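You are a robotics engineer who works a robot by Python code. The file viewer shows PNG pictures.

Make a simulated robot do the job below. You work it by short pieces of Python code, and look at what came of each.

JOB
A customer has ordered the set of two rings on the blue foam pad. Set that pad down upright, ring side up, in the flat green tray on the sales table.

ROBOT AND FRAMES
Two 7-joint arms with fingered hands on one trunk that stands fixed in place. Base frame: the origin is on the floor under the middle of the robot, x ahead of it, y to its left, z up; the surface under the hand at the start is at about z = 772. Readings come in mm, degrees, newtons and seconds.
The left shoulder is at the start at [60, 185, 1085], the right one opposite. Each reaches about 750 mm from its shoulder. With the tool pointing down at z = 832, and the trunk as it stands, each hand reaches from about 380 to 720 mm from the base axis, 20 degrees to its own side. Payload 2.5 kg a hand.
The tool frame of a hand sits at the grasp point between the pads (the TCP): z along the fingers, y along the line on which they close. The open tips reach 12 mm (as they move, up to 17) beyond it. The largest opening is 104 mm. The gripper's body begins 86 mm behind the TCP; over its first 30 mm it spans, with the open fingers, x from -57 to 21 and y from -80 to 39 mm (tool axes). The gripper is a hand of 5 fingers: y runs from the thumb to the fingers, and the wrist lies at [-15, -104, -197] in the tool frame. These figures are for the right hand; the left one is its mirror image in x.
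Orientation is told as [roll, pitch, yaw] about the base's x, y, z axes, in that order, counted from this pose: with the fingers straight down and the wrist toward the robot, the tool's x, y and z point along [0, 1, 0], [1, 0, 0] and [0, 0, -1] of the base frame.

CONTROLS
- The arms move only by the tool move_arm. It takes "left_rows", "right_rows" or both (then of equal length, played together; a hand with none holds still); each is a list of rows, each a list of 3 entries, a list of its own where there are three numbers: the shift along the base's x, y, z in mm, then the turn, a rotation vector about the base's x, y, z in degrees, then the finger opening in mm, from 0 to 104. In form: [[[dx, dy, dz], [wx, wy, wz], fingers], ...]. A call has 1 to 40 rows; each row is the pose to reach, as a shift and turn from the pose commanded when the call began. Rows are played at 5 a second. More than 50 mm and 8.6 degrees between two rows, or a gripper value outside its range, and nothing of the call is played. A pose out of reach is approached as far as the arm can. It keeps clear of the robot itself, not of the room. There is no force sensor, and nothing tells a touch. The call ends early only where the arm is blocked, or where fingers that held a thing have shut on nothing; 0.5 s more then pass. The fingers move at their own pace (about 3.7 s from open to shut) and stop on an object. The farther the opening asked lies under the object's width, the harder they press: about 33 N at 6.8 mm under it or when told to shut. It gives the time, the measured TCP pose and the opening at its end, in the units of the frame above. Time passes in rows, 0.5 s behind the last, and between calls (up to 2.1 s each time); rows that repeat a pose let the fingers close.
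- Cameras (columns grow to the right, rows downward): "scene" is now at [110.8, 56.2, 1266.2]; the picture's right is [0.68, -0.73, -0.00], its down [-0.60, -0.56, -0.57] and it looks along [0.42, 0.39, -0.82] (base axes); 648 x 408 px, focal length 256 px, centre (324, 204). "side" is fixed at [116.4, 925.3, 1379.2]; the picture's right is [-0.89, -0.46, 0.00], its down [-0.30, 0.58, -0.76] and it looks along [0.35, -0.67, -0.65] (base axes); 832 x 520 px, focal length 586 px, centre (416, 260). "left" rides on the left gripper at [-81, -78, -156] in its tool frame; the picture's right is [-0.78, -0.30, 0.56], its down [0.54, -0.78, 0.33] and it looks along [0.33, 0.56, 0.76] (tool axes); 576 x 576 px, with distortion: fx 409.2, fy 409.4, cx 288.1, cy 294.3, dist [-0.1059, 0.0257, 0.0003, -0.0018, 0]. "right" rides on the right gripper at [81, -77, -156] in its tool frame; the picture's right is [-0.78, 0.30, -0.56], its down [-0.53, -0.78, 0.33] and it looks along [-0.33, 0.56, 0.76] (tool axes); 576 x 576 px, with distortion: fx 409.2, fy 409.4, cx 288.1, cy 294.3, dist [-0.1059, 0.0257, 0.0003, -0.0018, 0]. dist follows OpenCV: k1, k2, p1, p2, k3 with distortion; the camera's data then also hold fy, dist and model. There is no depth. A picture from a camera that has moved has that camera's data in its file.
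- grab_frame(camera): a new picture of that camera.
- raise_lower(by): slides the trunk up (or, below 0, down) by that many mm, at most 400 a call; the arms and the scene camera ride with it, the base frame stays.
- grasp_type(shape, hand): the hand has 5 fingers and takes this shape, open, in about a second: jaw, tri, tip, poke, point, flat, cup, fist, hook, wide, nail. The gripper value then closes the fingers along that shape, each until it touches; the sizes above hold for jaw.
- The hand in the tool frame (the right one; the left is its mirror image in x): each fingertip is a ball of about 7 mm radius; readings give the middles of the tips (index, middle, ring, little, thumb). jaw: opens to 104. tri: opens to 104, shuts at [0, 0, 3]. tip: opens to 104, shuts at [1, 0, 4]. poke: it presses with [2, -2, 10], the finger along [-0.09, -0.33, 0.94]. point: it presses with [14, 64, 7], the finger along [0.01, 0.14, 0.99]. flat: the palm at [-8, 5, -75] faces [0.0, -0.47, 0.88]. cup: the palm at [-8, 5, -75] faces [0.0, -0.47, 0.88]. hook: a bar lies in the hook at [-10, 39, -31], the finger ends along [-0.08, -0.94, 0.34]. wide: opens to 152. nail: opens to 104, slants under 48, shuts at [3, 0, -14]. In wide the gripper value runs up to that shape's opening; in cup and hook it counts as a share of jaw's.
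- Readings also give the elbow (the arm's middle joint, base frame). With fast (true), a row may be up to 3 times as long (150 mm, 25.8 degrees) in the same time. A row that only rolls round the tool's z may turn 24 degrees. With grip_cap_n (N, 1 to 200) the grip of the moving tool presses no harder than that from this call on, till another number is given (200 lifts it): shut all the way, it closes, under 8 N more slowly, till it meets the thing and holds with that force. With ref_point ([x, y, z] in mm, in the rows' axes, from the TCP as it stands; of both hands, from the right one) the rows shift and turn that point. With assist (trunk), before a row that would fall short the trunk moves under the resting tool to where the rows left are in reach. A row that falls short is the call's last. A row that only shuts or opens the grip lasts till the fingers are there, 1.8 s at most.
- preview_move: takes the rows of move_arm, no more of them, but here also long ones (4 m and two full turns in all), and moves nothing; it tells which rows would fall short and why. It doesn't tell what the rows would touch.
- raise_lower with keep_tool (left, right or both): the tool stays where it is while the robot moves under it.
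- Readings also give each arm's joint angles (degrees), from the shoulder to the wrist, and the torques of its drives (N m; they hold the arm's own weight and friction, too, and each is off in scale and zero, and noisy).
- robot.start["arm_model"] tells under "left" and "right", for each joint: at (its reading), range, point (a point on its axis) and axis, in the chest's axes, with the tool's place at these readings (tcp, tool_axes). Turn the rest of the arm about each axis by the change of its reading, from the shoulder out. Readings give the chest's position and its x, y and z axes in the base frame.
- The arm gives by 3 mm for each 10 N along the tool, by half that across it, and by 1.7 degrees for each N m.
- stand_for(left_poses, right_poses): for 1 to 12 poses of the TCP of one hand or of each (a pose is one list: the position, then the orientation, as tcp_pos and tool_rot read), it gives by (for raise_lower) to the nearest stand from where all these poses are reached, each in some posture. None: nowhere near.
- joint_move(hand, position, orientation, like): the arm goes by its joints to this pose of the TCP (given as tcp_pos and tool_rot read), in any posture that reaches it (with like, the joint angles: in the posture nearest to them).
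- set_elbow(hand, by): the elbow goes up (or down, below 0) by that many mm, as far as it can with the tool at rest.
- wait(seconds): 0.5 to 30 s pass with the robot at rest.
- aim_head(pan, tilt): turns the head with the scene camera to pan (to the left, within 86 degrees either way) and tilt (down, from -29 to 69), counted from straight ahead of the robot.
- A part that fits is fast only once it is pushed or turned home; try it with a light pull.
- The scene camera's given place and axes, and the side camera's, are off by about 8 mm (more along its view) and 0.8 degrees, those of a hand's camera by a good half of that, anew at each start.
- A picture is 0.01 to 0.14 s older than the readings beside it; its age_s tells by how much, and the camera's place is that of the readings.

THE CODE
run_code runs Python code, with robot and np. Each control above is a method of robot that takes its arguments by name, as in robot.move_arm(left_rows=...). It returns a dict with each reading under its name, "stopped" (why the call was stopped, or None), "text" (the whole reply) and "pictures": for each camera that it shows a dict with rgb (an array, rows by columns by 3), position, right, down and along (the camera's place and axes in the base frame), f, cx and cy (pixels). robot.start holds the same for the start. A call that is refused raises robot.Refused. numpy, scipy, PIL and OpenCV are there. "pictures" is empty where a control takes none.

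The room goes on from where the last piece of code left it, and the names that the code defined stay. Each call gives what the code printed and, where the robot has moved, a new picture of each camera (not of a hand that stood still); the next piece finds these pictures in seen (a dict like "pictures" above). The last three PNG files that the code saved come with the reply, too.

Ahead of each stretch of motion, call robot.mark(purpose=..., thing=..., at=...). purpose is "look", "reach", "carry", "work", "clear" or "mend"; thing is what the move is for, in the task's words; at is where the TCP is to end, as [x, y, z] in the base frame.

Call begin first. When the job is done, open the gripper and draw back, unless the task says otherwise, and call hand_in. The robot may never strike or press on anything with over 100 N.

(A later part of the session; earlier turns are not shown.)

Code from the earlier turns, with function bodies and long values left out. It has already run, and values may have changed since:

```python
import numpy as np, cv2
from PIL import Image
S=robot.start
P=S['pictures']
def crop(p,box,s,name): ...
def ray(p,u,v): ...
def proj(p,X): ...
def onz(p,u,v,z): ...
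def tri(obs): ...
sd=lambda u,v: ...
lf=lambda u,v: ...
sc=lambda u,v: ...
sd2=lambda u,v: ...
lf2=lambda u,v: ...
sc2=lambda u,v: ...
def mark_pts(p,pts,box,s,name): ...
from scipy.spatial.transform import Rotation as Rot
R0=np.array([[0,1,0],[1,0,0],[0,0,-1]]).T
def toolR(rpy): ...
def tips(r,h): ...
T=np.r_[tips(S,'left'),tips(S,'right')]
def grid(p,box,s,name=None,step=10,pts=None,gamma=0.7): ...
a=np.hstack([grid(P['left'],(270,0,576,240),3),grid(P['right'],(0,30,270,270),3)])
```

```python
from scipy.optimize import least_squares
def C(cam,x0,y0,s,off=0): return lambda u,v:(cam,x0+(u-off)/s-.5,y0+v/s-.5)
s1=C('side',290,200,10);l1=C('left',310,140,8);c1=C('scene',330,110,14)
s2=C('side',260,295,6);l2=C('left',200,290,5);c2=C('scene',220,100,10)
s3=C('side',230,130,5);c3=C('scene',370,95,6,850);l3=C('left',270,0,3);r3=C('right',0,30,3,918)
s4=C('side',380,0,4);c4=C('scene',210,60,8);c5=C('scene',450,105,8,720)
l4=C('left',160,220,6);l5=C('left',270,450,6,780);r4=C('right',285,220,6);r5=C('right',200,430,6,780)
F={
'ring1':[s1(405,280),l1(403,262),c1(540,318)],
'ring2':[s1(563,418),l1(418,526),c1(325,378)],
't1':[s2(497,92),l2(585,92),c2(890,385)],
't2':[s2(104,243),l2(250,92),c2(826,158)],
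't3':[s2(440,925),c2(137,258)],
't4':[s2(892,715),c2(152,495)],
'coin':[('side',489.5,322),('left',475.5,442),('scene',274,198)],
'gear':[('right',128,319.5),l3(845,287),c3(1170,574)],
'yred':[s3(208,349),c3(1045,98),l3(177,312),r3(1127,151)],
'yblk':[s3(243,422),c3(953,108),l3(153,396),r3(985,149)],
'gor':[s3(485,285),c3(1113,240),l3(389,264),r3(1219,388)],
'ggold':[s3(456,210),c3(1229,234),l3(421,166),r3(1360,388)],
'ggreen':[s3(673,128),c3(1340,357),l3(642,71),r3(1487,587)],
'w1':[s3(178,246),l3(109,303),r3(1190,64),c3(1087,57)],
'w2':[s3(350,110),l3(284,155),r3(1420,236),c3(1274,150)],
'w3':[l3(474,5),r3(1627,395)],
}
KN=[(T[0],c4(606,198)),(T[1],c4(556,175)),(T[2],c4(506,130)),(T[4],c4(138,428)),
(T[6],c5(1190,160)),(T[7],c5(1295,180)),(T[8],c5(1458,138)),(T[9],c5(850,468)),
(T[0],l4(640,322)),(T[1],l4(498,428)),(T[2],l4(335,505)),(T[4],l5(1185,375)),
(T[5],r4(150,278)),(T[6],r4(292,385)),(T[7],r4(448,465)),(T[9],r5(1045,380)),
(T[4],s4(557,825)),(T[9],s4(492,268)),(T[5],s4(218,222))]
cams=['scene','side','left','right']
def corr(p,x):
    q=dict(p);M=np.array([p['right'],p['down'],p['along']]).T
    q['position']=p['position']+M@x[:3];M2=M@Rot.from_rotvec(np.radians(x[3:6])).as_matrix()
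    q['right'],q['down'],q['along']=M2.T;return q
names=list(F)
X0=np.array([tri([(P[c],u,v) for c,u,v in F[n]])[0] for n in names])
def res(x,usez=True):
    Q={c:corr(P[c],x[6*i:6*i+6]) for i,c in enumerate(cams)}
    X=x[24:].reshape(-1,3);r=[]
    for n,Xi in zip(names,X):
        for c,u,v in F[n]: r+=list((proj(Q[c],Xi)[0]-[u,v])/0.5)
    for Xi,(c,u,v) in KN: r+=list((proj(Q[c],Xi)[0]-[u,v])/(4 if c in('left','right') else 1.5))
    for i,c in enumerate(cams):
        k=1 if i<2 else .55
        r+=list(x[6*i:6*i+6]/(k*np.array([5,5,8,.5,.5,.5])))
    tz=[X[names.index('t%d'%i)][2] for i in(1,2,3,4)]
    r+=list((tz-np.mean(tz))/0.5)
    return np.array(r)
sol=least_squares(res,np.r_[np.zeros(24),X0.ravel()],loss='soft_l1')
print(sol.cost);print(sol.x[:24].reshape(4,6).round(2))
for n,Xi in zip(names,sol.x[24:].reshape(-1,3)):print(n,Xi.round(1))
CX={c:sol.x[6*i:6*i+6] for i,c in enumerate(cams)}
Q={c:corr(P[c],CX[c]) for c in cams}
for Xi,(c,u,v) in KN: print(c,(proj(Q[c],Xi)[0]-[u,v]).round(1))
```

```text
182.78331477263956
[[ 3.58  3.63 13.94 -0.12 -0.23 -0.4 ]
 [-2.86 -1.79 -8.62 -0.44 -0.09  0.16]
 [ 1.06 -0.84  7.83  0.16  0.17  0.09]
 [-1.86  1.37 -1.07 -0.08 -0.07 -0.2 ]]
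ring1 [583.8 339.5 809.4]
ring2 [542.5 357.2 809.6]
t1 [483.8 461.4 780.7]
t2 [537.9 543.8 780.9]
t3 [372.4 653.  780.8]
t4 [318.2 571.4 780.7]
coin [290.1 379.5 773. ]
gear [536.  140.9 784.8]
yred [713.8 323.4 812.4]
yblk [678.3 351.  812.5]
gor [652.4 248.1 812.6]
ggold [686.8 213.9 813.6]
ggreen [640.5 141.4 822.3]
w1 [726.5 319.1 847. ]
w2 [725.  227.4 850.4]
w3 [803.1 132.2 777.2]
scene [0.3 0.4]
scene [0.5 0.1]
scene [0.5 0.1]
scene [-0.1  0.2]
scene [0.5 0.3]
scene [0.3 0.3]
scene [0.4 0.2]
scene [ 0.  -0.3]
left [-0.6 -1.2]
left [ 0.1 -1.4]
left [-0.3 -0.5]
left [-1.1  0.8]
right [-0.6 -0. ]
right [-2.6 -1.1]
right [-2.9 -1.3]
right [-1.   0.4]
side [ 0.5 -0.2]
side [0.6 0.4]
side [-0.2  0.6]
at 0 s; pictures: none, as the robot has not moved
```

```python
F['w1']=[s3(178,246),l3(109,303),c3(1087,57)]
F['w2']=[s3(350,110),l3(284,155),r3(1190,64),c3(1274,150)]
F['w3']=[l3(474,5),r3(1420,236)]
for n in ['w1','w2','w3']:
    for c,u,v in F[n]:
        o,d=ray(Q[c],u,v);print(n,c,(o+d*(735-o[0])/d[0]).round())
    del F[n]
names=list(F)
X0=np.array([tri([(P[c],u,v) for c,u,v in F[n]])[0] for n in names])
sol=least_squares(res,np.r_[np.zeros(24),X0.ravel()],loss='soft_l1')
print(sol.cost);print(sol.x[:24].reshape(4,6).round(2))
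CX={c:sol.x[6*i:6*i+6] for i,c in enumerate(cams)}
Q={c:corr(P[c],CX[c]) for c in cams}
for n,Xi in zip(names,sol.x[24:].reshape(-1,3)):print(n,Xi.round(1),[(c,(proj(Q[c],Xi)[0]-[u,v]).round(1).tolist()) for c,u,v in F[n]])
```

```text
w1 side [735. 307. 838.]
w1 left [735. 344. 824.]
w1 scene [735. 319. 827.]
w2 side [735. 209. 839.]
w2 left [735. 250. 825.]
w2 right [735. 319. 842.]
w2 scene [735. 223. 826.]
w3 left [735. 156. 823.]
w3 right [735. 228. 842.]
12.057033693365767
[[ 4.39  2.87 13.9  -0.21 -0.31 -0.37]
 [-2.07 -1.33 -7.95 -0.41 -0.13  0.19]
 [ 0.67 -1.14  7.92  0.09  0.22  0.03]
 [-1.92  1.7  -1.13 -0.02 -0.03 -0.16]]
ring1 [583.4 339.7 809.6] [('side', [0.2, 0.2]), ('left', [-0.0, -0.0]), ('scene', [0.2, -0.4])]
ring2 [542.2 357.3 809.8] [('side', [0.1, 0.1]), ('left', [-0.1, 0.0]), ('scene', [0.2, -0.1])]
t1 [483.5 461.4 780.8] [('side', [0.3, -0.0]), ('left', [-0.1, -0.0]), ('scene', [0.2, -0.4])]
t2 [537.5 543.7 781.1] [('side', [-0.3, -0.0]), ('left', [0.3, 0.1]), ('scene', [-0.0, 0.1])]
t3 [372.2 652.9 781. ] [('side', [-0.0, 0.0]), ('scene', [0.0, 0.2])]
t4 [318.  571.3 780.9] [('side', [-0.1, -0.1]), ('scene', [-0.4, 0.2])]
coin [290.  379.4 773. ] [('side', [0.1, 0.0]), ('left', [-0.1, -0.0]), ('scene', [0.1, -0.0])]
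gear [536.5 140.8 784.4] [('right', [0.2, 0.0]), ('left', [0.1, 0.1]), ('scene', [-0.2, -0.4])]
yred [714.  323.4 812.3] [('side', [-0.0, 0.1]), ('scene', [0.1, 0.2]), ('left', [0.1, -0.2]), ('right', [-0.1, -0.1])]
yblk [678.5 351.  812.4] [('side', [-0.4, -0.1]), ('scene', [-0.2, 0.1]), ('left', [0.7, -0.1]), ('right', [-0.1, -0.1])]
gor [652.6 248.2 812.4] [('side', [-0.1, -0.0]), ('scene', [0.1, -0.3]), ('left', [0.0, -0.0]), ('right', [-0.1, 0.1])]
ggold [687.2 214.  813.3] [('side', [0.4, 0.1]), ('scene', [-0.3, 0.0]), ('left', [-0.5, 0.0]), ('right', [0.3, 0.1])]
ggreen [640.8 141.4 822.1] [('side', [-0.1, -0.2]), ('scene', [-0.2, 0.3]), ('left', [-0.1, -0.0]), ('right', [-0.0, 0.1])]
at 0 s; pictures: none, as the robot has not moved
```

```python
def bluehull(p,box):
    im=p['rgb'][box[1]:box[3],box[0]:box[2]].astype(np.float32)
    s=6;im=cv2.resize(im,None,fx=s,fy=s,interpolation=cv2.INTER_CUBIC)
    m=((im[...,2]-im[...,0])>18).astype(np.uint8)
    n,lab,st,_=cv2.connectedComponentsWithStats(m);k=1+np.argmax(st[1:,4])
    pts=np.argwhere(lab==k)[:,::-1]
    h=cv2.convexHull(pts.astype(np.int32))[:,0]
    return (h+.5)/s-.5+box[:2]
ang=np.radians(np.arange(0,360,5));DIR=np.c_[np.cos(ang),np.sin(ang)]
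g=np.random.RandomState(0).randn(400,3);g/=np.linalg.norm(g,axis=1)[:,None]
def boxpts(x):
    cx,cy,z0,yaw,L,W,H,r=x
    Rz=Rot.from_euler('z',yaw,degrees=True).as_matrix()
    c=np.array([[a*(L/2-r),b*(W/2-r),H/2+d*(H/2-r)] for a in(-1,1) for b in(-1,1) for d in(-1,1)])
    return (c[:,None]+r*g[None]).reshape(-1,3)@Rz.T+[cx,cy,z0]
def fitbox(views,x0,prior=None):
    H=[(p,(bluehull(p,np.array(b))@DIR.T).max(0)) for p,b in views]
    def f(x):
        B=boxpts(x);r=np.concatenate([(proj(p,B)@DIR.T).max(0)-h for p,h in H])
        if prior is not None:r=np.r_[r,(x-x0)*prior]
        return r
    s=least_squares(f,x0,loss='soft_l1',f_scale=.5);return s.x,np.abs(s.fun).mean()
V=[(Q['side'],(290,200,390,280)),(Q['left'],(310,140,430,260)),(Q['scene'],(330,110,400,170))]
pad,e=fitbox(V,np.array([558,348,774,10,80,62,30,5.]));print(pad.round(1),e)
def ov(p,box,s,x):
    im=grid(p,box,s);h=cv2.convexHull(((proj(p,boxpts(x))+.5-box[:2])*s).astype(np.int32));cv2.polylines(im,[h],True,(255,0,0),1);return im
ims=[ov(p,b,s,pad) for (p,b),s in zip(V,(6,4,8))]
Image.fromarray(np.hstack(ims)).save('a.png')
print('stand bottom R',tri([(Q['side'],247,250),(Q['left'],293,170),(Q['scene'],371,111)]))
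print('stand bottom L',tri([(Q['side'],185,305),(Q['left'],221,230),(Q['scene'],335,93)]))
print('stand top L',tri([(Q['side'],116,105),(Q['left'],17,84)]))
print('yellow near corners',tri([(Q['side'],275.5,240),(Q['left'],320,163),(Q['scene'],375,120)]),tri([(Q['side'],300,221),(Q['left'],360,135),(Q['scene'],391,131)]))
print('wall base',onz(Q['side'],275,194,773),onz(Q['left'],278,150,773),onz(Q['right'],150,132,773))
```

```text
[561.5 348.2 776.2   8.9  85.7  66.3  30.3   7.7] 0.5695061832108769
stand bottom R (array([699.4, 414.6, 774.6]), [np.float64(0.5), np.float64(0.7), np.float64(1.1)])
stand bottom L (array([695.4, 555.4, 775.3]), [np.float64(0.8), np.float64(0.7), np.float64(0.4)])
stand top L (array([ 699.4,  546.7, 1084.5]), [np.float64(1.0), np.float64(1.0)])
yellow near corners (array([669.7, 377. , 779.3]), [np.float64(0.2), np.float64(0.3), np.float64(0.1)]) (array([664.6, 315.6, 778.5]), [np.float64(0.5), np.float64(1.5), np.float64(1.6)])
wall base [759.43213855 264.72059171 773.        ] [757.63211838 421.73832256 773.        ] [758.39848399 237.11568594 773.        ]
at 0 s; pictures: a.png
```

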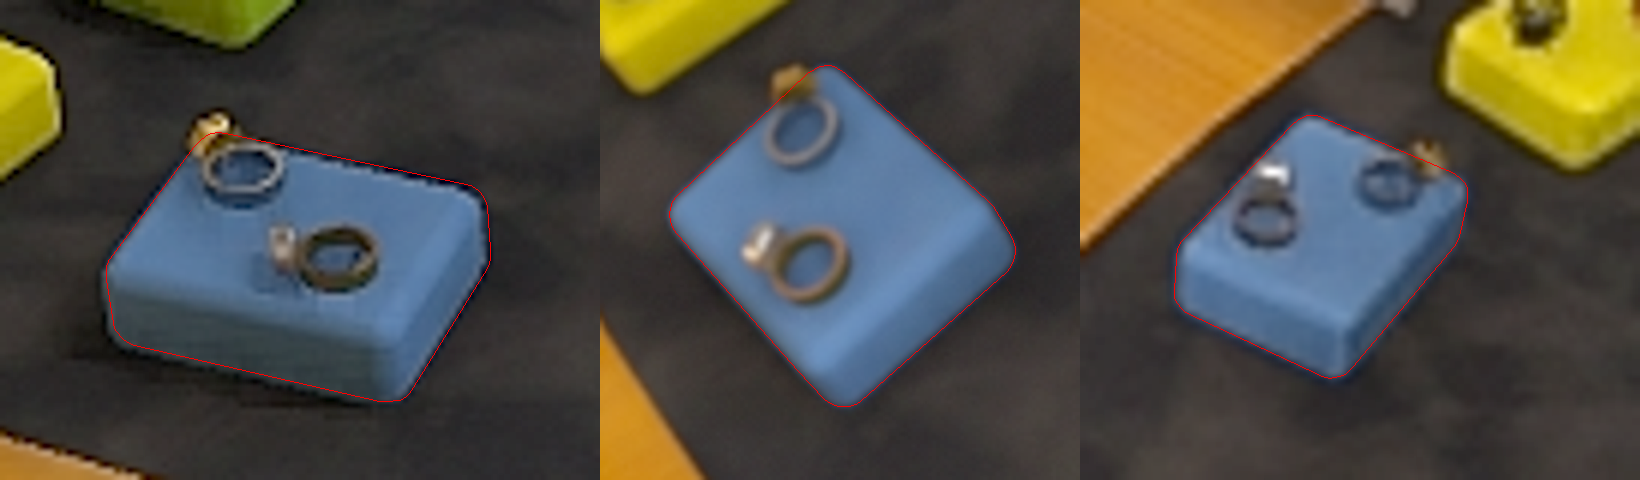

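```python
tray=np.array([sol.x[24:].reshape(-1,3)[names.index('t%d'%i)] for i in(1,2,3,4)]);tc=tray.mean(0);print(tc)
d=(tray[0]+tray[1]-tray[2]-tray[3]);tyaw=np.degrees(np.arctan2(d[1],d[0]));print(tyaw)
print('stone',tri([(Q[c],u,v) for c,u,v in [s1(350,222),l1(388,168),c1(603,275)]]))
p0=np.array(S['left_tcp_pos'])
for y1 in (9,99):
    y2=y1-9+tyaw
    W=[([561.5,348.2,880],y1),([561.5,348.2,798],y1),([561.5,348.2,850],y1),([tc[0],tc[1],850],y2),([tc[0],tc[1],798],y2),([tc[0],tc[1],920],y2)]
    r=robot.preview_move(left_rows=[[(np.array(p)-p0).tolist(),[0,0,y],104] for p,y in W])
    print(y1,r['text'])
```

```text
[427.78186442 557.32774244 780.9330498 ]
-33.51377457108948
stone (array([596. , 335. , 813.7]), [np.float64(0.9), np.float64(1.0), np.float64(1.0)])
9 left hand would fall short: row 5, 6 (row 5: the arm is stretched; short by 48.0 mm and 0.0 degrees; the last pose is in reach with the trunk moved by 50.0 mm; with assist the robot looks for a place from which the rows are in reach)
left fingertips at the last pose, as now bent (base frame): [[471.0, 520.0, 918.0], [482.0, 534.0, 917.0], [492.0, 547.0, 921.0], [498.0, 562.0, 940.0], [377.0, 590.0, 919.0]]
99 every row is in reach
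left fingertips at the last pose, as now bent (base frame): [[463.0, 602.0, 918.0], [450.0, 612.0, 917.0], [436.0, 623.0, 921.0], [422.0, 628.0, 940.0], [394.0, 508.0, 919.0]]
at 0 s; pictures: scene, side
```

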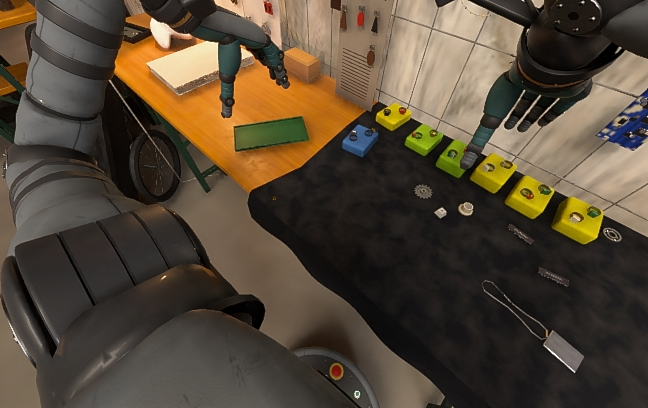

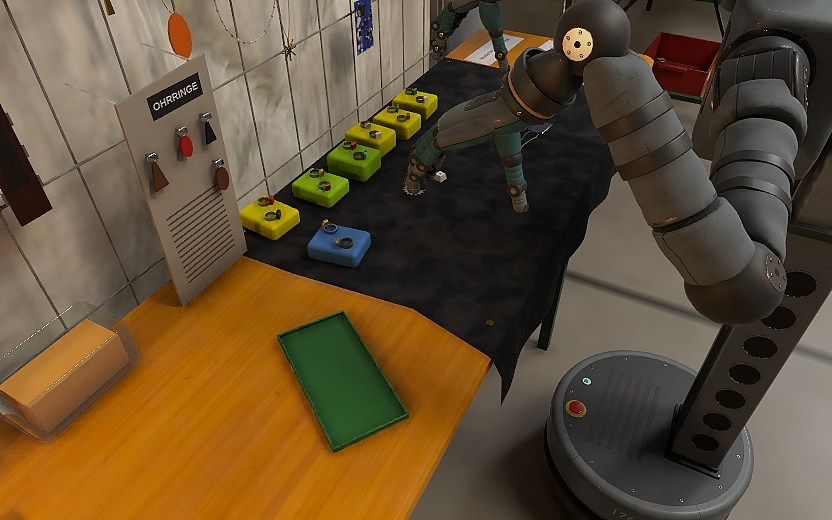

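```python
def bez(Ps,t):
    Ps=[np.array(p,float) for p in Ps]
    while len(Ps)>1: Ps=[a+(b-a)*t for a,b in zip(Ps,Ps[1:])]
    return Ps[0]
ss=lambda t:(lambda u:u*u*(3-2*u))(min(1,max(0,t)))
def chk(rows):
    a=np.array([[0]*6]+[r[0]+r[1] for r in rows],float);d=np.diff(a,axis=0)
    return np.linalg.norm(d[:,:3],axis=1).max().round(1),np.linalg.norm(d[:,3:],axis=1).max().round(1)
pre=np.array([563,348.4,850.])
rv=(Rot.from_euler('z',98.9,degrees=True)*Rot.from_euler('xyz',S['left_tool_rot'],degrees=True).inv()).as_rotvec(degrees=True)
N=19
rows=[[(bez([p0,[470,375,975],pre+[0,0,70],pre],ss(i/N))-p0).tolist(),(rv*ss(i/(N-1))).tolist(),104-14*ss(i/N)] for i in range(1,N+1)]
print(chk(rows))
pv=robot.preview_move(left_rows=rows);print(pv['text'])
if 'every row is in reach' in pv['text']:
    robot.mark(purpose='reach',thing='blue foam pad with two rings',at=[563,348.4,801])
    r=robot.move_arm(left_rows=rows);print(r['text'])
```

```text
(np.float64(26.7), np.float64(8.2))
left hand would fall short: row 14, 15, 16, 17, 18, 19 (row 14: joint 1, 2 at its end (1 is at the shoulder); short by 13.0 mm and 5.0 degrees; another posture of the arm reaches the last pose; with assist the robot looks for a place from which the rows are in reach)
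left fingertips at the last pose, as now bent (base frame): [[559.0, 407.0, 848.0], [542.0, 405.0, 847.0], [525.0, 403.0, 851.0], [510.0, 398.0, 870.0], [571.0, 290.0, 849.0]]
at 0 s; pictures: scene, side
```

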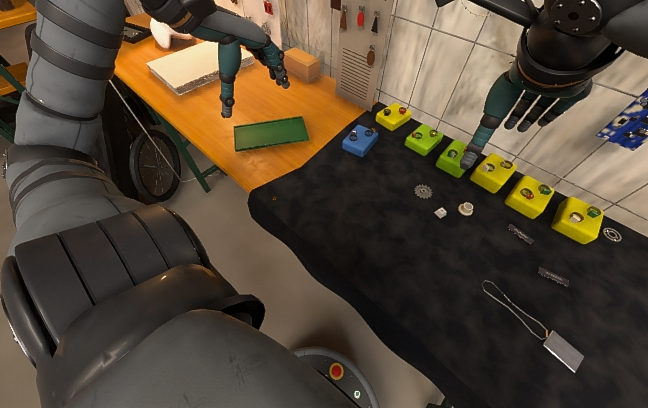

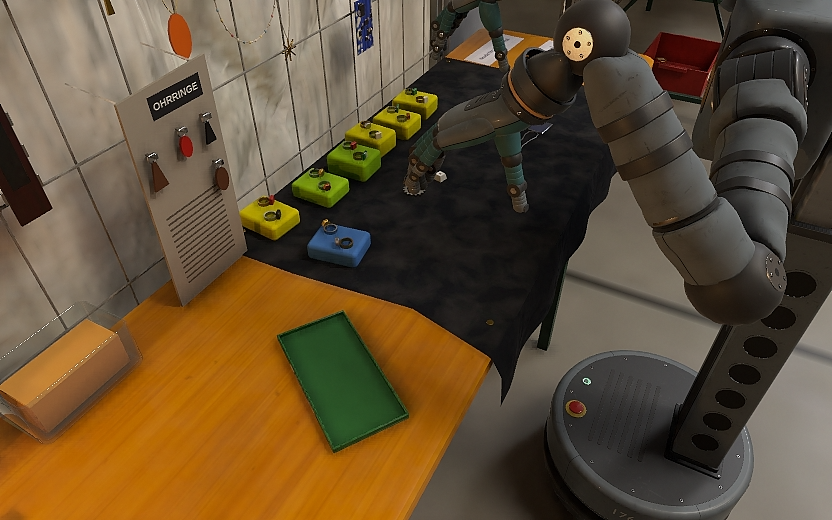

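```python
AM=S['arm_model']['left']
def fk(q):
    Rr=np.eye(3);t=np.zeros(3);pts=[]
    for i in range(7):
        p=np.array(AM['point'][i]);a=np.array(AM['axis'][i]);a=a/np.linalg.norm(a)
        pts.append(Rr@p+t)
        Ri=Rot.from_rotvec(a*np.radians(q[i]-AM['at'][i])).as_matrix()
        t=t+Rr@(p-Ri@p);Rr=Rr@Ri
    Cx=np.array(S['chest axes']).T;c=np.array(S['chest position'])
    return Cx@(Rr@AM['tcp']+t)+c,Cx@Rr@np.array(AM['tool_axes']).T,np.array(pts)@Cx.T+c
lo,hi=np.array(AM['range']).T
def ik(p,yaw,q0):
    Rt=toolR([0,0,yaw])
    def f(q):
        a,b,_=fk(q);return np.r_[a-p,Rot.from_matrix(b@Rt.T).as_rotvec(degrees=True)*4,(q-q0)*.05]
    s=least_squares(f,np.clip(q0,lo+.01,hi-.01),bounds=(lo,hi));return s.x,np.linalg.norm(s.fun[:6])
def sim(W):
    q=np.array(AM['at']);pa,ya=p0,0
    for p,y in W:
        for t in np.linspace(0,1,13)[1:]:
            q,e=ik(pa+(np.array(p)-pa)*t,ya+(y-ya)*t,q)
        pa,ya=np.array(p,float),y
        pts=fk(q)[2];print(np.round(p),round(y),q.round(),round(e,1),'elbow',pts[3].round(),'wrist',pts[5].round())
for y1 in (9,99):
    y2=y1-9+tyaw
    sim([([563,348.2,850],y1),([563,348.2,800],y1),([563,348.2,850],y1),([tc[0],tc[1],850],y2),([tc[0],tc[1],800],y2)])
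def mk(ctrl,N=19,lag=0):
    return [[(bez([p0]+ctrl+[pre],ss(i/N))-p0).tolist(),(rv*ss(i/(N-lag))).tolist(),104-14*ss(i/N)] for i in range(1,N+1)]
tail=[[(np.array(p)-p0).tolist(),[0,0,y],90] for p,y in [([563,348.4,799],98.8),([563,348.4,845],98.8),([tc[0],tc[1],845],56.4),([tc[0],tc[1],799],56.4),([tc[0]-20,tc[1]-30,930],56.4)]]
for nm,ctrl in dict(straight=[],q1=[pre+[0,0,40]],q2=[pre+[0,0,80]],q3=[[470,380,890]]).items():
    rows=mk(ctrl);print(nm,chk(rows),robot.preview_move(left_rows=rows+tail)['text'].split('\n')[0])
```

```text
[563. 348. 850.] 9 [-66. 127.  43.  79.  85. -35.  42.] 0.0 elbow [ 224.  393. 1141.] wrist [ 457.  347. 1047.]
[563. 348. 800.] 9 [-66. 137.  24.  77.  89. -19.  50.] 0.0 elbow [ 253.  364. 1150.] wrist [457. 347. 997.]
[563. 348. 850.] 9 [-58. 134.  26.  79.  95. -26.  42.] 0.0 elbow [ 235.  373. 1171.] wrist [ 457.  347. 1047.]
[428. 557. 850.] -34 [-66. 110.  29.  38. 164. -66. -88.] 15.1 elbow [ 161.  435. 1110.] wrist [ 338.  611. 1052.]
[428. 557. 800.] -34 [-66. 107.  26.  48. 164. -55. -89.] 29.8 elbow [ 147.  441. 1103.] wrist [ 329.  595. 1010.]
[563. 348. 850.] 99 [-66. 147.  38.  70.  93. -77. 128.] 45.0 elbow [ 280.  322. 1164.] wrist [ 508.  262. 1064.]
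[563. 348. 800.] 99 [-66. 147.  30.  75.  94. -67. 133.] 62.4 elbow [ 280.  324. 1163.] wrist [ 491.  270. 1028.]
[563. 348. 850.] 99 [-66. 147.  38.  70.  93. -77. 128.] 45.0 elbow [ 280.  322. 1164.] wrist [ 508.  262. 1064.]
[428. 557. 850.] 56 [-33. 108.   7.  83.  70. -48.  74.] 0.0 elbow [ 124.  441. 1145.] wrist [ 358.  478. 1047.]
[428. 557. 800.] 56 [-48. 110.  11.  81.  67. -40.  83.] 0.0 elbow [ 146.  437. 1135.] wrist [358. 479. 997.]
straight (np.float64(23.0), np.float64(7.8)) left hand would fall short: row 15, 16, 17, 18, 19, 20, 21, 22 (row 15: joint 1, 2 at its end (1 is at the shoulder); short by 5.0 mm and 2.0 degrees; another posture of the arm reaches the last pose; with assist the robot looks for a place from which the rows are in reach)
q1 (np.float64(28.9), np.float64(7.8)) left hand would fall short: row 14, 15, 16, 17, 18, 19, 20, 21, 22 (row 14: joint 1, 2 at its end (1 is at the shoulder); short by 10.0 mm and 6.0 degrees; another posture of the arm reaches the last pose; with assist the robot looks for a place from which the rows are in reach)
q2 (np.float64(27.8), np.float64(7.8)) left hand would fall short: row 14, 15, 16, 17, 18, 19, 20, 21, 22 (row 14: joint 1, 2 at its end (1 is at the shoulder); short by 9.0 mm and 4.0 degrees; another posture of the arm reaches the last pose; with assist the robot looks for a place from which the rows are in reach)
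q3 (np.float64(23.9), np.float64(7.8)) left hand would fall short: row 15, 16, 17, 18, 19, 20, 21, 22 (row 15: joint 1, 2 at its end (1 is at the shoulder); short by 10.0 mm and 4.0 degrees; another posture of the arm reaches the last pose; with assist the robot looks for a place from which the rows are in reach)
at 0 s; pictures: scene, side
```

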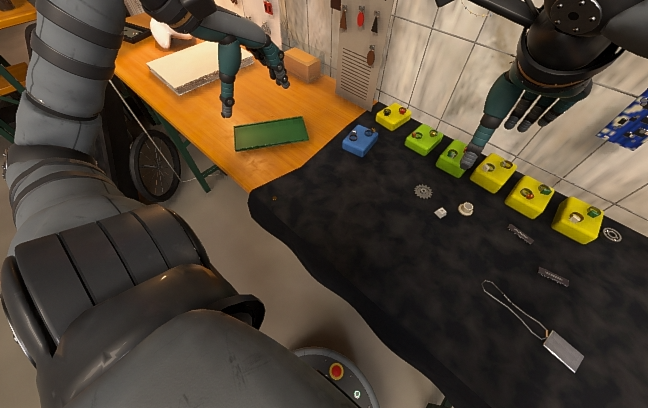

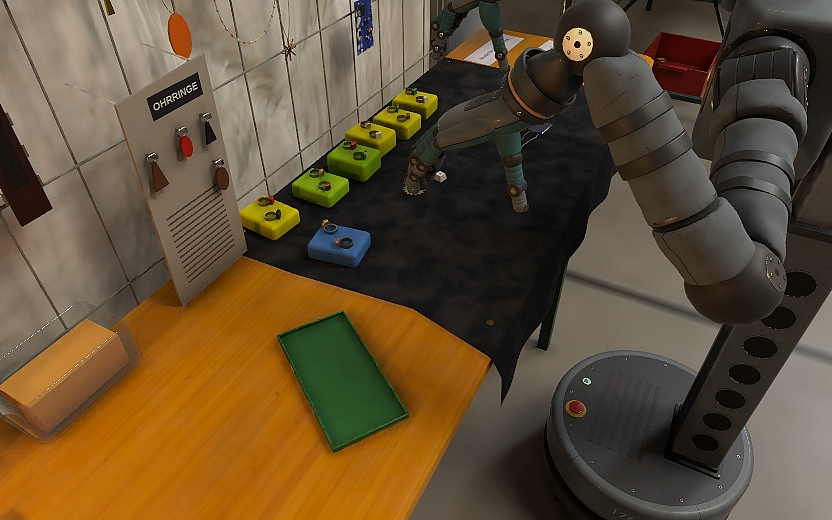

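```python
def mk2(ctrl,end,N=20,rot=(0,1),pos=(0,1)):
    return [[(bez([p0]+ctrl+[end],ss((i/N-pos[0])/(pos[1]-pos[0])))-p0).tolist(),(rv*ss((i/N-rot[0])/(rot[1]-rot[0]))).tolist(),104-14*ss(i/N)] for i in range(1,N+1)]
e1=np.array([563,348.4,860.])
opts=dict(
 turnfirst=mk2([e1+[0,0,40]],e1,22,(0,.82),(.12,1)),
 turnfirst_s=mk2([],e1,22,(0,.82),(.12,1)),
 sink=mk2([[380,390,900],e1+[0,0,30]],e1),
 sinkturn=mk2([[380,390,900],e1+[0,0,30]],e1,22,(0,.82),(0,1)),
 wide=mk2([[420,450,930],e1+[0,20,40]],e1),
 late=mk2([e1+[0,0,40]],e1,22,(.18,1),(0,1)),
 s880=mk2([],np.array([561.5,348.2,880])),
)
for nm,rows in opts.items():
    print(nm,chk(rows),robot.preview_move(left_rows=rows+tail)['text'].split('\n')[0][:150])
for q0 in ([70,25,40,35,90,-70,100],[85,25,80,35,90,-70,100],[60,15,10,35,90,-70,100]):
    q,e=ik(np.array([563,348.4,880]),98.9,np.array(q0,float));print(q.round(),e.round(1),fk(q)[2][3].round())
    print([fk(np.array(AM['at'])*(1-t)+q*t)[0].round().tolist() for t in np.linspace(0,1,7)])
```

```text
turnfirst (np.float64(27.8), np.float64(8.2)) left hand would fall short: row 15, 16, 17, 18, 19, 20, 21, 22, 23, 24, 25 (row 15: joint 1, 2 at its end (1 is at the shoulder); short by 9.0 mm and 
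turnfirst_s (np.float64(22.2), np.float64(8.2)) left hand would fall short: row 17, 18, 19, 20, 21, 22, 23, 24, 25 (row 17: joint 1, 2 at its end (1 is at the shoulder); short by 7.0 mm and 1.0 degr
sink (np.float64(26.7), np.float64(7.4)) left hand would fall short: row 15, 16, 17, 18, 19, 20, 21, 22, 23 (row 15: joint 1, 2 at its end (1 is at the shoulder); short by 8.0 mm and 3.0 degr
sinkturn (np.float64(24.3), np.float64(8.2)) left hand would fall short: row 15, 16, 17, 18, 19, 20, 21, 22, 23, 24, 25 (row 15: joint 1, 2 at its end (1 is at the shoulder); short by 7.0 mm and 
wide (np.float64(25.8), np.float64(7.4)) left hand would fall short: row 15, 16, 17, 18, 19, 20, 21, 22, 23 (row 15: joint 1, 2 at its end (1 is at the shoulder); short by 7.0 mm and 3.0 degr
late (np.float64(24.5), np.float64(8.2)) left hand would fall short: row 17, 18, 19, 20, 21, 22, 23, 24, 25 (row 17: joint 1, 2 at its end (1 is at the shoulder); short by 7.0 mm and 6.0 degr
s880 (np.float64(20.6), np.float64(7.4)) left hand would fall short: row 17, 18, 19, 20, 21, 22, 23 (row 17: joint 1, 2 at its end (1 is at the shoulder); short by 14.0 mm and 4.0 degrees; an
[  75.   21.  -45.   40.   12. -111.   96.] 0.1 [ 314.  267. 1033.]
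[[320.0, 405.0, 1006.0], [345.0, 441.0, 946.0], [382.0, 437.0, 874.0], [430.0, 399.0, 815.0], [477.0, 355.0, 788.0], [521.0, 335.0, 804.0], [563.0, 348.0, 880.0]]
[104.  -9. 147.  44. 164. -67. 103.] 49.1 [ 325.  156. 1133.]
[[320.0, 405.0, 1006.0], [305.0, 428.0, 1135.0], [200.0, 492.0, 1211.0], [89.0, 572.0, 1143.0], [109.0, 609.0, 962.0], [308.0, 543.0, 827.0], [564.0, 358.0, 879.0]]
[  78.   23.  -55.   40.   23. -110.  100.] 0.1 [ 313.  275. 1043.]
[[320.0, 405.0, 1006.0], [346.0, 431.0, 943.0], [386.0, 417.0, 872.0], [433.0, 375.0, 816.0], [478.0, 332.0, 789.0], [521.0, 320.0, 803.0], [563.0, 348.0, 880.0]]
at 0 s; pictures: scene, side
```

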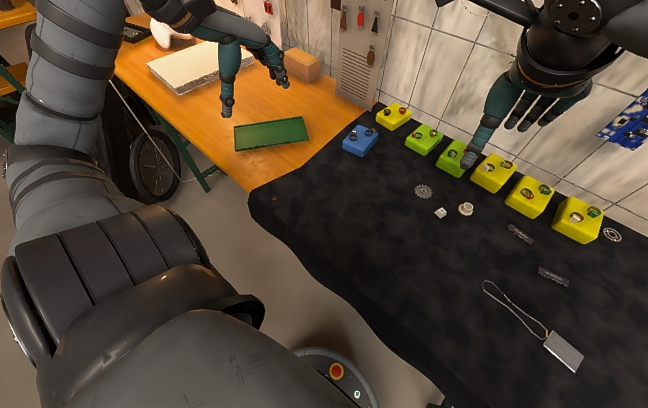

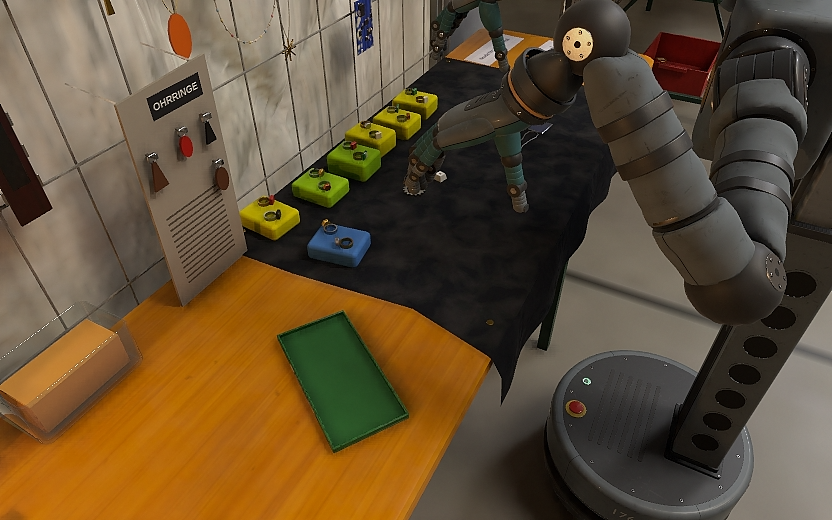

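```python
def lin(ctrl,end,N,f=lambda t:t):
    return [[(bez([p0]+ctrl+[end],f(i/N))-p0).tolist(),(rv*i/N).tolist(),104-14*i/N] for i in range(1,N+1)]
e2=np.array([561.5,348.2,880])
opts=dict(one880=lin([],e2,1),one860=lin([],e1,1),l12=lin([],e2,12),l12b=lin([],e1,12),l14=lin([],e1,14),
 low12=lin([[340,380,860]],e1,12),in12=lin([[400,320,900]],e1,12),
 low20=mk2([[330,400,860],[430,370,860]],e1),in20=mk2([[350,330,900],[450,320,880]],e1),
 ss12=lin([],e1,12,ss),up12=lin([e1+[0,0,50]],e1,12))
for nm,rows in opts.items():
    print(nm,chk(rows),robot.preview_move(left_rows=rows+tail)['text'].split('\n')[0][:150])
```

```text
one880 (np.float64(275.5), np.float64(98.8)) every row is in reach
one860 (np.float64(286.3), np.float64(98.8)) every row is in reach
l12 (np.float64(23.0), np.float64(8.2)) left hand would fall short: row 11, 12, 13, 14, 15 (row 11: joint 1, 2 at its end (1 is at the shoulder); short by 8.0 mm and 2.0 degrees; another pos
l12b (np.float64(23.9), np.float64(8.2)) left hand would fall short: row 11, 12, 13, 14, 15 (row 11: joint 1, 2 at its end (1 is at the shoulder); short by 12.0 mm and 4.0 degrees; another po
l14 (np.float64(20.5), np.float64(7.1)) left hand would fall short: row 13, 14, 15, 16, 17 (row 13: joint 1, 2 at its end (1 is at the shoulder); short by 16.0 mm and 5.0 degrees; another po
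low12 (np.float64(36.1), np.float64(8.2)) left hand would fall short: row 11, 12, 13, 14, 15 (row 11: joint 1, 2 at its end (1 is at the shoulder); short by 7.0 mm and 1.0 degrees; another pos
in12 (np.float64(27.8), np.float64(8.2)) left hand would fall short: row 11, 12, 13, 14, 15 (row 11: joint 1, 2 at its end (1 is at the shoulder); short by 12.0 mm and 4.0 degrees; another po
low20 (np.float64(23.1), np.float64(7.4)) left hand would fall short: row 17, 18, 19, 20, 21, 22, 23 (row 17: joint 1, 2 at its end (1 is at the shoulder); short by 18.0 mm and 4.0 degrees; an
in20 (np.float64(21.9), np.float64(7.4)) left hand would fall short: row 16, 17, 18, 19, 20, 21, 22, 23 (row 16: joint 1, 2 at its end (1 is at the shoulder); short by 6.0 mm and 2.0 degrees;
ss12 (np.float64(35.5), np.float64(8.2)) left hand would fall short: row 10, 11, 12, 13, 14, 15 (row 10: joint 1, 2 at its end (1 is at the shoulder); short by 5.0 mm and 1.0 degrees; another
up12 (np.float64(42.4), np.float64(8.2)) left hand would fall short: row 10, 11, 12, 13, 14, 15 (row 10: joint 1, 2 at its end (1 is at the shoulder); short by 8.0 mm and 5.0 degrees; another
at 0 s; pictures: scene, side
```

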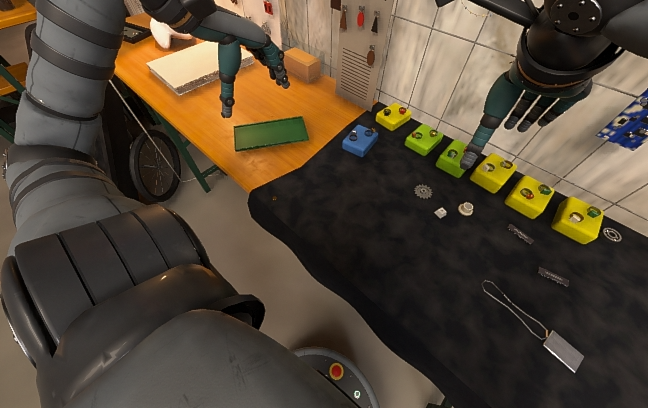

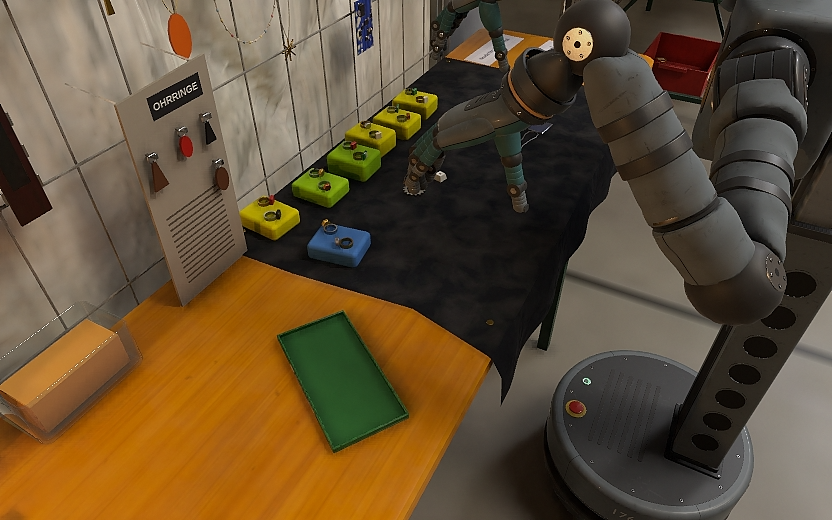

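```python
qa=np.array(AM['at'])
def ik3(p,yaw,j3,q0):
    Rt=toolR([0,0,yaw])
    def f(q):
        a,b,_=fk(q);return np.r_[a-p,Rot.from_matrix(b@Rt.T).as_rotvec(degrees=True)*4,q[2]-j3]
    s=least_squares(f,np.clip(q0,lo+.01,hi-.01),bounds=(lo,hi));return s.x,np.linalg.norm(s.fun[:6])
for z in (870,910):
  q=np.array([75,21,-45,40,12,-111,96.])
  for j3 in (-50,-70,-90,-105,-120,-135):
    q,e=ik3(np.array([563,348.4,z]),98.9,j3,q)
    path=[fk(qa*(1-t)+q*t) for t in np.linspace(0,1,9)]
    print(z,q.round(),e.round(1),'elbow',fk(q)[2][3].round(),'tilt',max(np.degrees(np.arccos(-min(1,b[2,2]))) for a,b,c in path[1:-1]).round())
    print('    ',[a.round().astype(int).tolist() for a,b,c in path[1:-1]])
```

```text
870 [  76.   22.  -50.   40.   17. -110.   99.] 0.0 elbow [ 312.  271. 1033.] tilt 42.0
     [[338, 432, 961], [363, 437, 907], [396, 420, 854], [431, 388, 812], [465, 353, 787], [498, 331, 783], [531, 330, 808]]
870 [  82.   25.  -70.   40.   37. -107.  105.] 0.0 elbow [ 312.  282. 1054.] tilt 47.0
     [[340, 418, 957], [368, 409, 903], [401, 380, 852], [435, 342, 812], [466, 308, 787], [496, 294, 781], [529, 308, 804]]
870 [  88.   26.  -90.   40.   55. -102.  110.] 0.0 elbow [ 312.  285. 1076.] tilt 53.0
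     [[342, 404, 952], [372, 381, 897], [405, 340, 849], [435, 293, 810], [461, 259, 784], [489, 254, 775], [524, 286, 797]]
870 [  93.   25. -105.   40.   68.  -98.  112.] 0.0 elbow [ 313.  283. 1092.] tilt 57.0
     [[343, 394, 948], [373, 359, 893], [405, 308, 845], [431, 256, 808], [453, 221, 780], [479, 224, 768], [517, 270, 789]]
870 [  98.   24. -120.   40.   81.  -93.  113.] 0.0 elbow [ 314.  277. 1108.] tilt 62.0
     [[344, 383, 944], [374, 337, 888], [403, 275, 842], [424, 216, 805], [440, 182, 774], [465, 192, 758], [509, 253, 778]]
870 [ 102.   21. -135.   40.   95.  -88.  113.] 0.0 elbow [ 316.  267. 1123.] tilt 68.0
     [[344, 372, 939], [373, 313, 883], [397, 240, 838], [411, 174, 801], [420, 141, 767], [444, 162, 745], [497, 238, 765]]
910 [  80.   22.  -50.   40.   17. -113.   96.] 0.0 elbow [ 316.  271. 1054.] tilt 42.0
     [[338, 432, 963], [363, 437, 912], [397, 419, 862], [434, 386, 825], [470, 353, 806], [504, 331, 809], [536, 330, 841]]
910 [  86.   25.  -70.   40.   37. -110.  102.] 0.0 elbow [ 314.  281. 1074.] tilt 47.0
     [[339, 418, 959], [368, 409, 907], [403, 379, 861], [438, 341, 826], [471, 307, 807], [501, 294, 808], [533, 309, 837]]
910 [  93.   26.  -90.   40.   55. -106.  107.] 0.0 elbow [ 312.  285. 1096.] tilt 52.0
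     [[341, 404, 954], [372, 381, 902], [406, 339, 858], [438, 293, 824], [466, 260, 804], [495, 255, 802], [529, 287, 830]]
910 [  98.   25. -105.   40.   69. -101.  109.] 0.0 elbow [ 312.  283. 1112.] tilt 57.0
     [[343, 394, 950], [373, 359, 898], [406, 308, 855], [434, 256, 822], [458, 222, 800], [485, 225, 794], [523, 271, 822]]
910 [ 102.   24. -120.   40.   82.  -97.  111.] 0.0 elbow [ 312.  277. 1128.] tilt 62.0
     [[343, 383, 946], [374, 337, 893], [404, 275, 851], [427, 217, 819], [445, 184, 794], [472, 195, 784], [515, 255, 812]]
910 [ 106.   21. -135.   40.   95.  -92.  111.] 0.0 elbow [ 312.  267. 1142.] tilt 67.0
     [[344, 373, 941], [373, 313, 888], [398, 241, 847], [414, 176, 815], [426, 144, 787], [453, 164, 771], [504, 240, 799]]
at 0 s; pictures: none, as the robot has not moved
```

```python
import time
Rs=Rot.from_euler('xyz',S['left_tool_rot'],degrees=True)
def mk3(ctrl,end,tilt,N=22,pk=.4,rot=(0,1)):
    rows=[]
    for i in range(1,N+1):
        t=i/N;b=ss(t/pk) if t<pk else ss((1-t)/(1-pk))
        R=Rot.from_rotvec(np.array(tilt)*b,degrees=True)*Rot.from_rotvec(rv*ss((t-rot[0])/(rot[1]-rot[0])),degrees=True)
        rows.append([(bez([p0]+ctrl+[end],ss(t))-p0).tolist(),R.as_rotvec(degrees=True).tolist(),104-14*ss(t)])
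    return rows
t0=time.time()
for cn,ctrl in dict(st=[],sink=[[380,390,900],e1+[0,0,30]]).items():
  for tilt in ([0,-15,0],[0,-30,0],[15,0,0],[-15,0,0],[0,15,0],[20,-20,0],[-20,-20,0],[30,0,0],[20,20,0]):
    rows=mk3(ctrl,e1,tilt);print(cn,tilt,chk(rows),robot.preview_move(left_rows=rows+tail)['text'].split('\n')[0][:110])
print(time.time()-t0)
```

```text
st [0, -15, 0] (np.float64(19.5), np.float64(6.8)) left hand would fall short: row 18, 19, 20, 21, 22, 23, 24, 25 (row 18: joint 1, 2 at its end (1 is at the sho
st [0, -30, 0] (np.float64(19.5), np.float64(7.3)) every row is in reach
st [15, 0, 0] (np.float64(19.5), np.float64(6.8)) left hand would fall short: row 17, 18, 19, 20, 21, 22, 23, 24, 25 (row 17: joint 1, 2 at its end (1 is at the
st [-15, 0, 0] (np.float64(19.5), np.float64(6.9)) left hand would fall short: row 18, 19, 20, 21, 22, 23, 24, 25 (row 18: joint 1, 2 at its end (1 is at the sho
st [0, 15, 0] (np.float64(19.5), np.float64(6.9)) left hand would fall short: row 17, 18, 19, 20, 21, 22, 23, 24, 25 (row 17: joint 1, 2 at its end (1 is at the
st [20, -20, 0] (np.float64(19.5), np.float64(7.3)) left hand would fall short: row 18, 19, 20, 21, 22, 23, 24, 25 (row 18: joint 1, 2 at its end (1 is at the sho
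st [-20, -20, 0] (np.float64(19.5), np.float64(7.3)) left hand would fall short: row 19, 20, 21, 22, 23, 24, 25 (row 19: joint 1, 2 at its end (1 is at the shoulde
st [30, 0, 0] (np.float64(19.5), np.float64(7.3)) left hand would fall short: row 17, 18, 19, 20, 21, 22, 23, 24, 25 (row 17: joint 1, 2 at its end (1 is at the
st [20, 20, 0] (np.float64(19.5), np.float64(7.3)) left hand would fall short: row 16, 17, 18, 19, 20, 21, 22, 23, 24, 25 (row 16: joint 1, 2 at its end (1 is at
sink [0, -15, 0] (np.float64(24.3), np.float64(6.8)) left hand would fall short: row 17, 18, 19, 20, 21, 22, 23, 24, 25 (row 17: joint 1, 2 at its end (1 is at the
sink [0, -30, 0] (np.float64(24.3), np.float64(7.3)) every row is in reach
sink [15, 0, 0] (np.float64(24.3), np.float64(6.8)) left hand would fall short: row 16, 17, 18, 19, 20, 21, 22, 23, 24, 25 (row 16: joint 1, 2 at its end (1 is at
sink [-15, 0, 0] (np.float64(24.3), np.float64(6.9)) left hand would fall short: row 17, 18, 19, 20, 21, 22, 23, 24, 25 (row 17: joint 1, 2 at its end (1 is at the
sink [0, 15, 0] (np.float64(24.3), np.float64(6.9)) left hand would fall short: row 15, 16, 17, 18, 19, 20, 21, 22, 23, 24, 25 (row 15: joint 1, 2 at its end (1 i
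sink [20, -20, 0] (np.float64(24.3), np.float64(7.3)) left hand would fall short: row 17, 18, 19, 20, 21, 22, 23, 24, 25 (row 17: joint 1, 2 at its end (1 is at the
sink [-20, -20, 0] (np.float64(24.3), np.float64(7.3)) every row is in reach
sink [30, 0, 0] (np.float64(24.3), np.float64(7.3)) left hand would fall short: row 15, 16, 17, 18, 19, 20, 21, 22, 23, 24, 25 (row 15: joint 1, 2 at its end (1 i
sink [20, 20, 0] (np.float64(24.3), np.float64(7.3)) left hand would fall short: row 14, 15, 16, 17, 18, 19, 20, 21, 22, 23, 24, 25 (row 14: joint 1, 2 at its end 
8.72567105293274
at 0 s; pictures: scene, side
```

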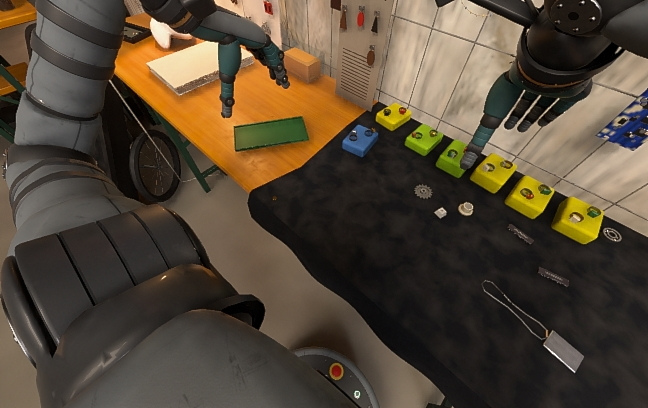

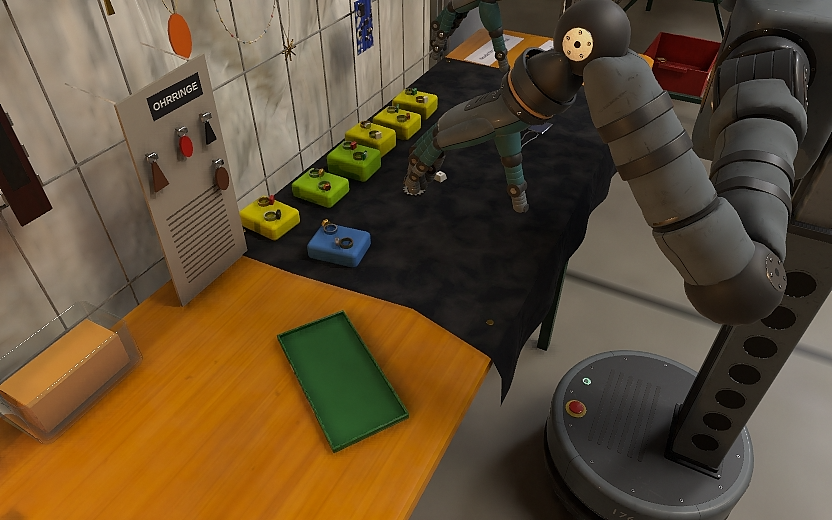

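```python
for cn,ctrl in dict(st=[],sink=[[380,390,900],e1+[0,0,30]],mid=[[390,385,925],e1+[-20,5,30]]).items():
  for pk in (.3,.4,.5):
    out=[]
    for a in (20,24,28,32,36):
        rows=mk3(ctrl,e1,[-a*.25,-a,0],pk=pk);out.append((a,float(chk(rows)[1]),'every' in robot.preview_move(left_rows=rows+tail)['text'].split('\n')[0]))
    print(cn,pk,out)
```

```text
st 0.3 [(20, 7.0, False), (24, 7.1, True), (28, 7.4, True), (32, 8.2, True), (36, 9.1, True)]
st 0.4 [(20, 7.0, False), (24, 7.1, False), (28, 7.3, True), (32, 7.5, True), (36, 7.8, True)]
st 0.5 [(20, 6.8, False), (24, 7.0, False), (28, 7.2, True), (32, 7.5, True), (36, 7.9, True)]
sink 0.3 [(20, 7.0, True), (24, 7.1, True), (28, 7.4, True), (32, 8.2, True), (36, 9.1, True)]
sink 0.4 [(20, 7.0, True), (24, 7.1, True), (28, 7.3, True), (32, 7.5, True), (36, 7.8, True)]
sink 0.5 [(20, 6.8, False), (24, 7.0, True), (28, 7.2, True), (32, 7.5, True), (36, 7.9, True)]
mid 0.3 [(20, 7.0, False), (24, 7.1, True), (28, 7.4, True), (32, 8.2, True), (36, 9.1, True)]
mid 0.4 [(20, 7.0, False), (24, 7.1, True), (28, 7.3, True), (32, 7.5, True), (36, 7.8, True)]
mid 0.5 [(20, 6.8, False), (24, 7.0, True), (28, 7.2, True), (32, 7.5, True), (36, 7.9, True)]
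at 0 s; pictures: scene, side
```

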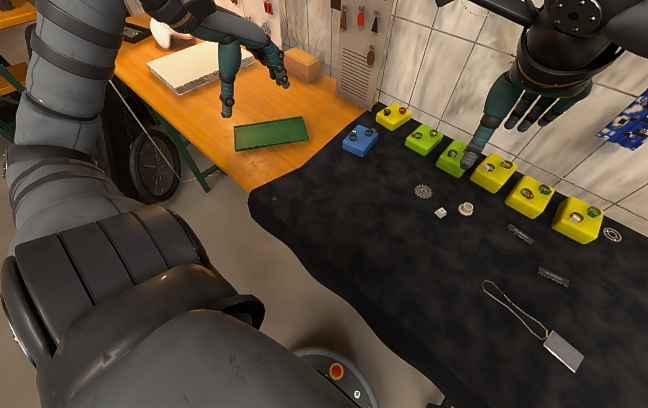

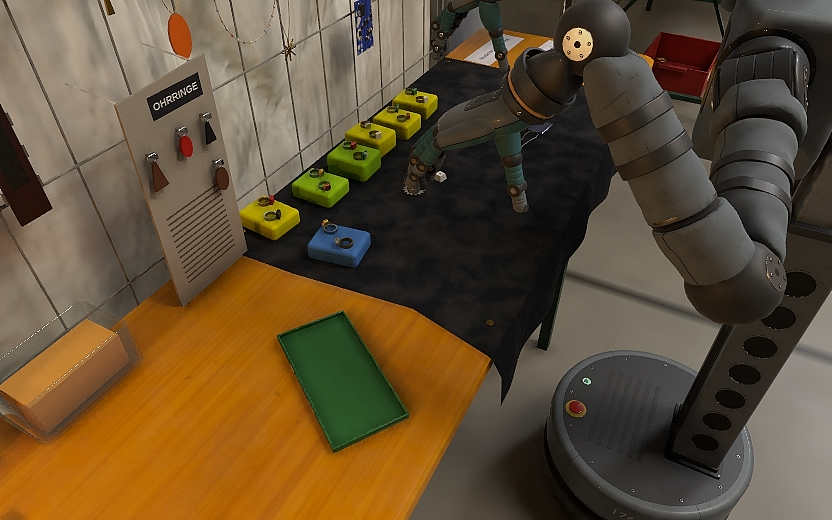

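```python
rows=mk3([[380,390,900],e1+[0,0,30]],e1,[-7,-28,0],pk=.37)
pv=robot.preview_move(left_rows=rows+tail);print(chk(rows),pv['text'][:60])
if 'every row is in reach' in pv['text']:
    robot.mark(purpose='reach',thing='blue foam pad with two rings',at=e1.tolist())
    r=robot.move_arm(left_rows=rows);print(r['text'])
```

```text
(np.float64(24.3), np.float64(7.3)) every row is in reach
left fingertips at the last pose, as n
clock: 5.6
left_tcp_pos: [560.8, 348.0, 860.3]
left_tool_rot: [-0.1, 0.0, 98.9]
left_grip_width: 89.9
left_shape: jaw
left_fingertips: [[-6.3, 51.4, 3.7], [10.9, 52.0, 4.0], [26.2, 53.3, -0.5], [41.0, 49.1, -15.0], [0.0, -52.3, 3.1]]
left_joint angles: [67.8, 17.2, -26.8, 45.1, -6.3, -112.0, 91.2]
left_joint torques: [12.88, 1.34, 1.23, 3.29, -0.77, 0.03, -0.04]
left_elbow: [309.1, 254.5, 1001.1]
right_tcp_pos: [468.4, 84.2, 1013.8]
right_tool_rot: [-0.1, 0.1, 0.0]
right_grip_width: 103.7
right_shape: jaw
right_fingertips: [[5.6, 58.3, 3.0], [-11.3, 59.1, 4.4], [-27.2, 58.6, -0.2], [-43.0, 56.7, -18.9], [-0.8, -59.0, 1.7]]
right_joint angles: [114.2, 3.7, -91.1, 86.0, -102.8, 87.2, -97.2]
right_joint torques: [13.65, 2.44, 4.8, -2.47, -0.89, -0.15, -0.13]
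right_elbow: [310.7, -181.6, 1194.1]
left joints allow a turn about the tool's z of: [150.0, -10.0]
trunk travel left (down, up): [-640.0, 210.0]
chest position: [4.6, 1.8, 1082.7]
chest axes: [[1.0, 0.0, -0.0047], [0.0, 1.0, -0.0014], [0.0047, 0.0014, 1.0]]
head pan, tilt: [43.0, 55.1]
at 6 s; pictures: scene, left, side
```

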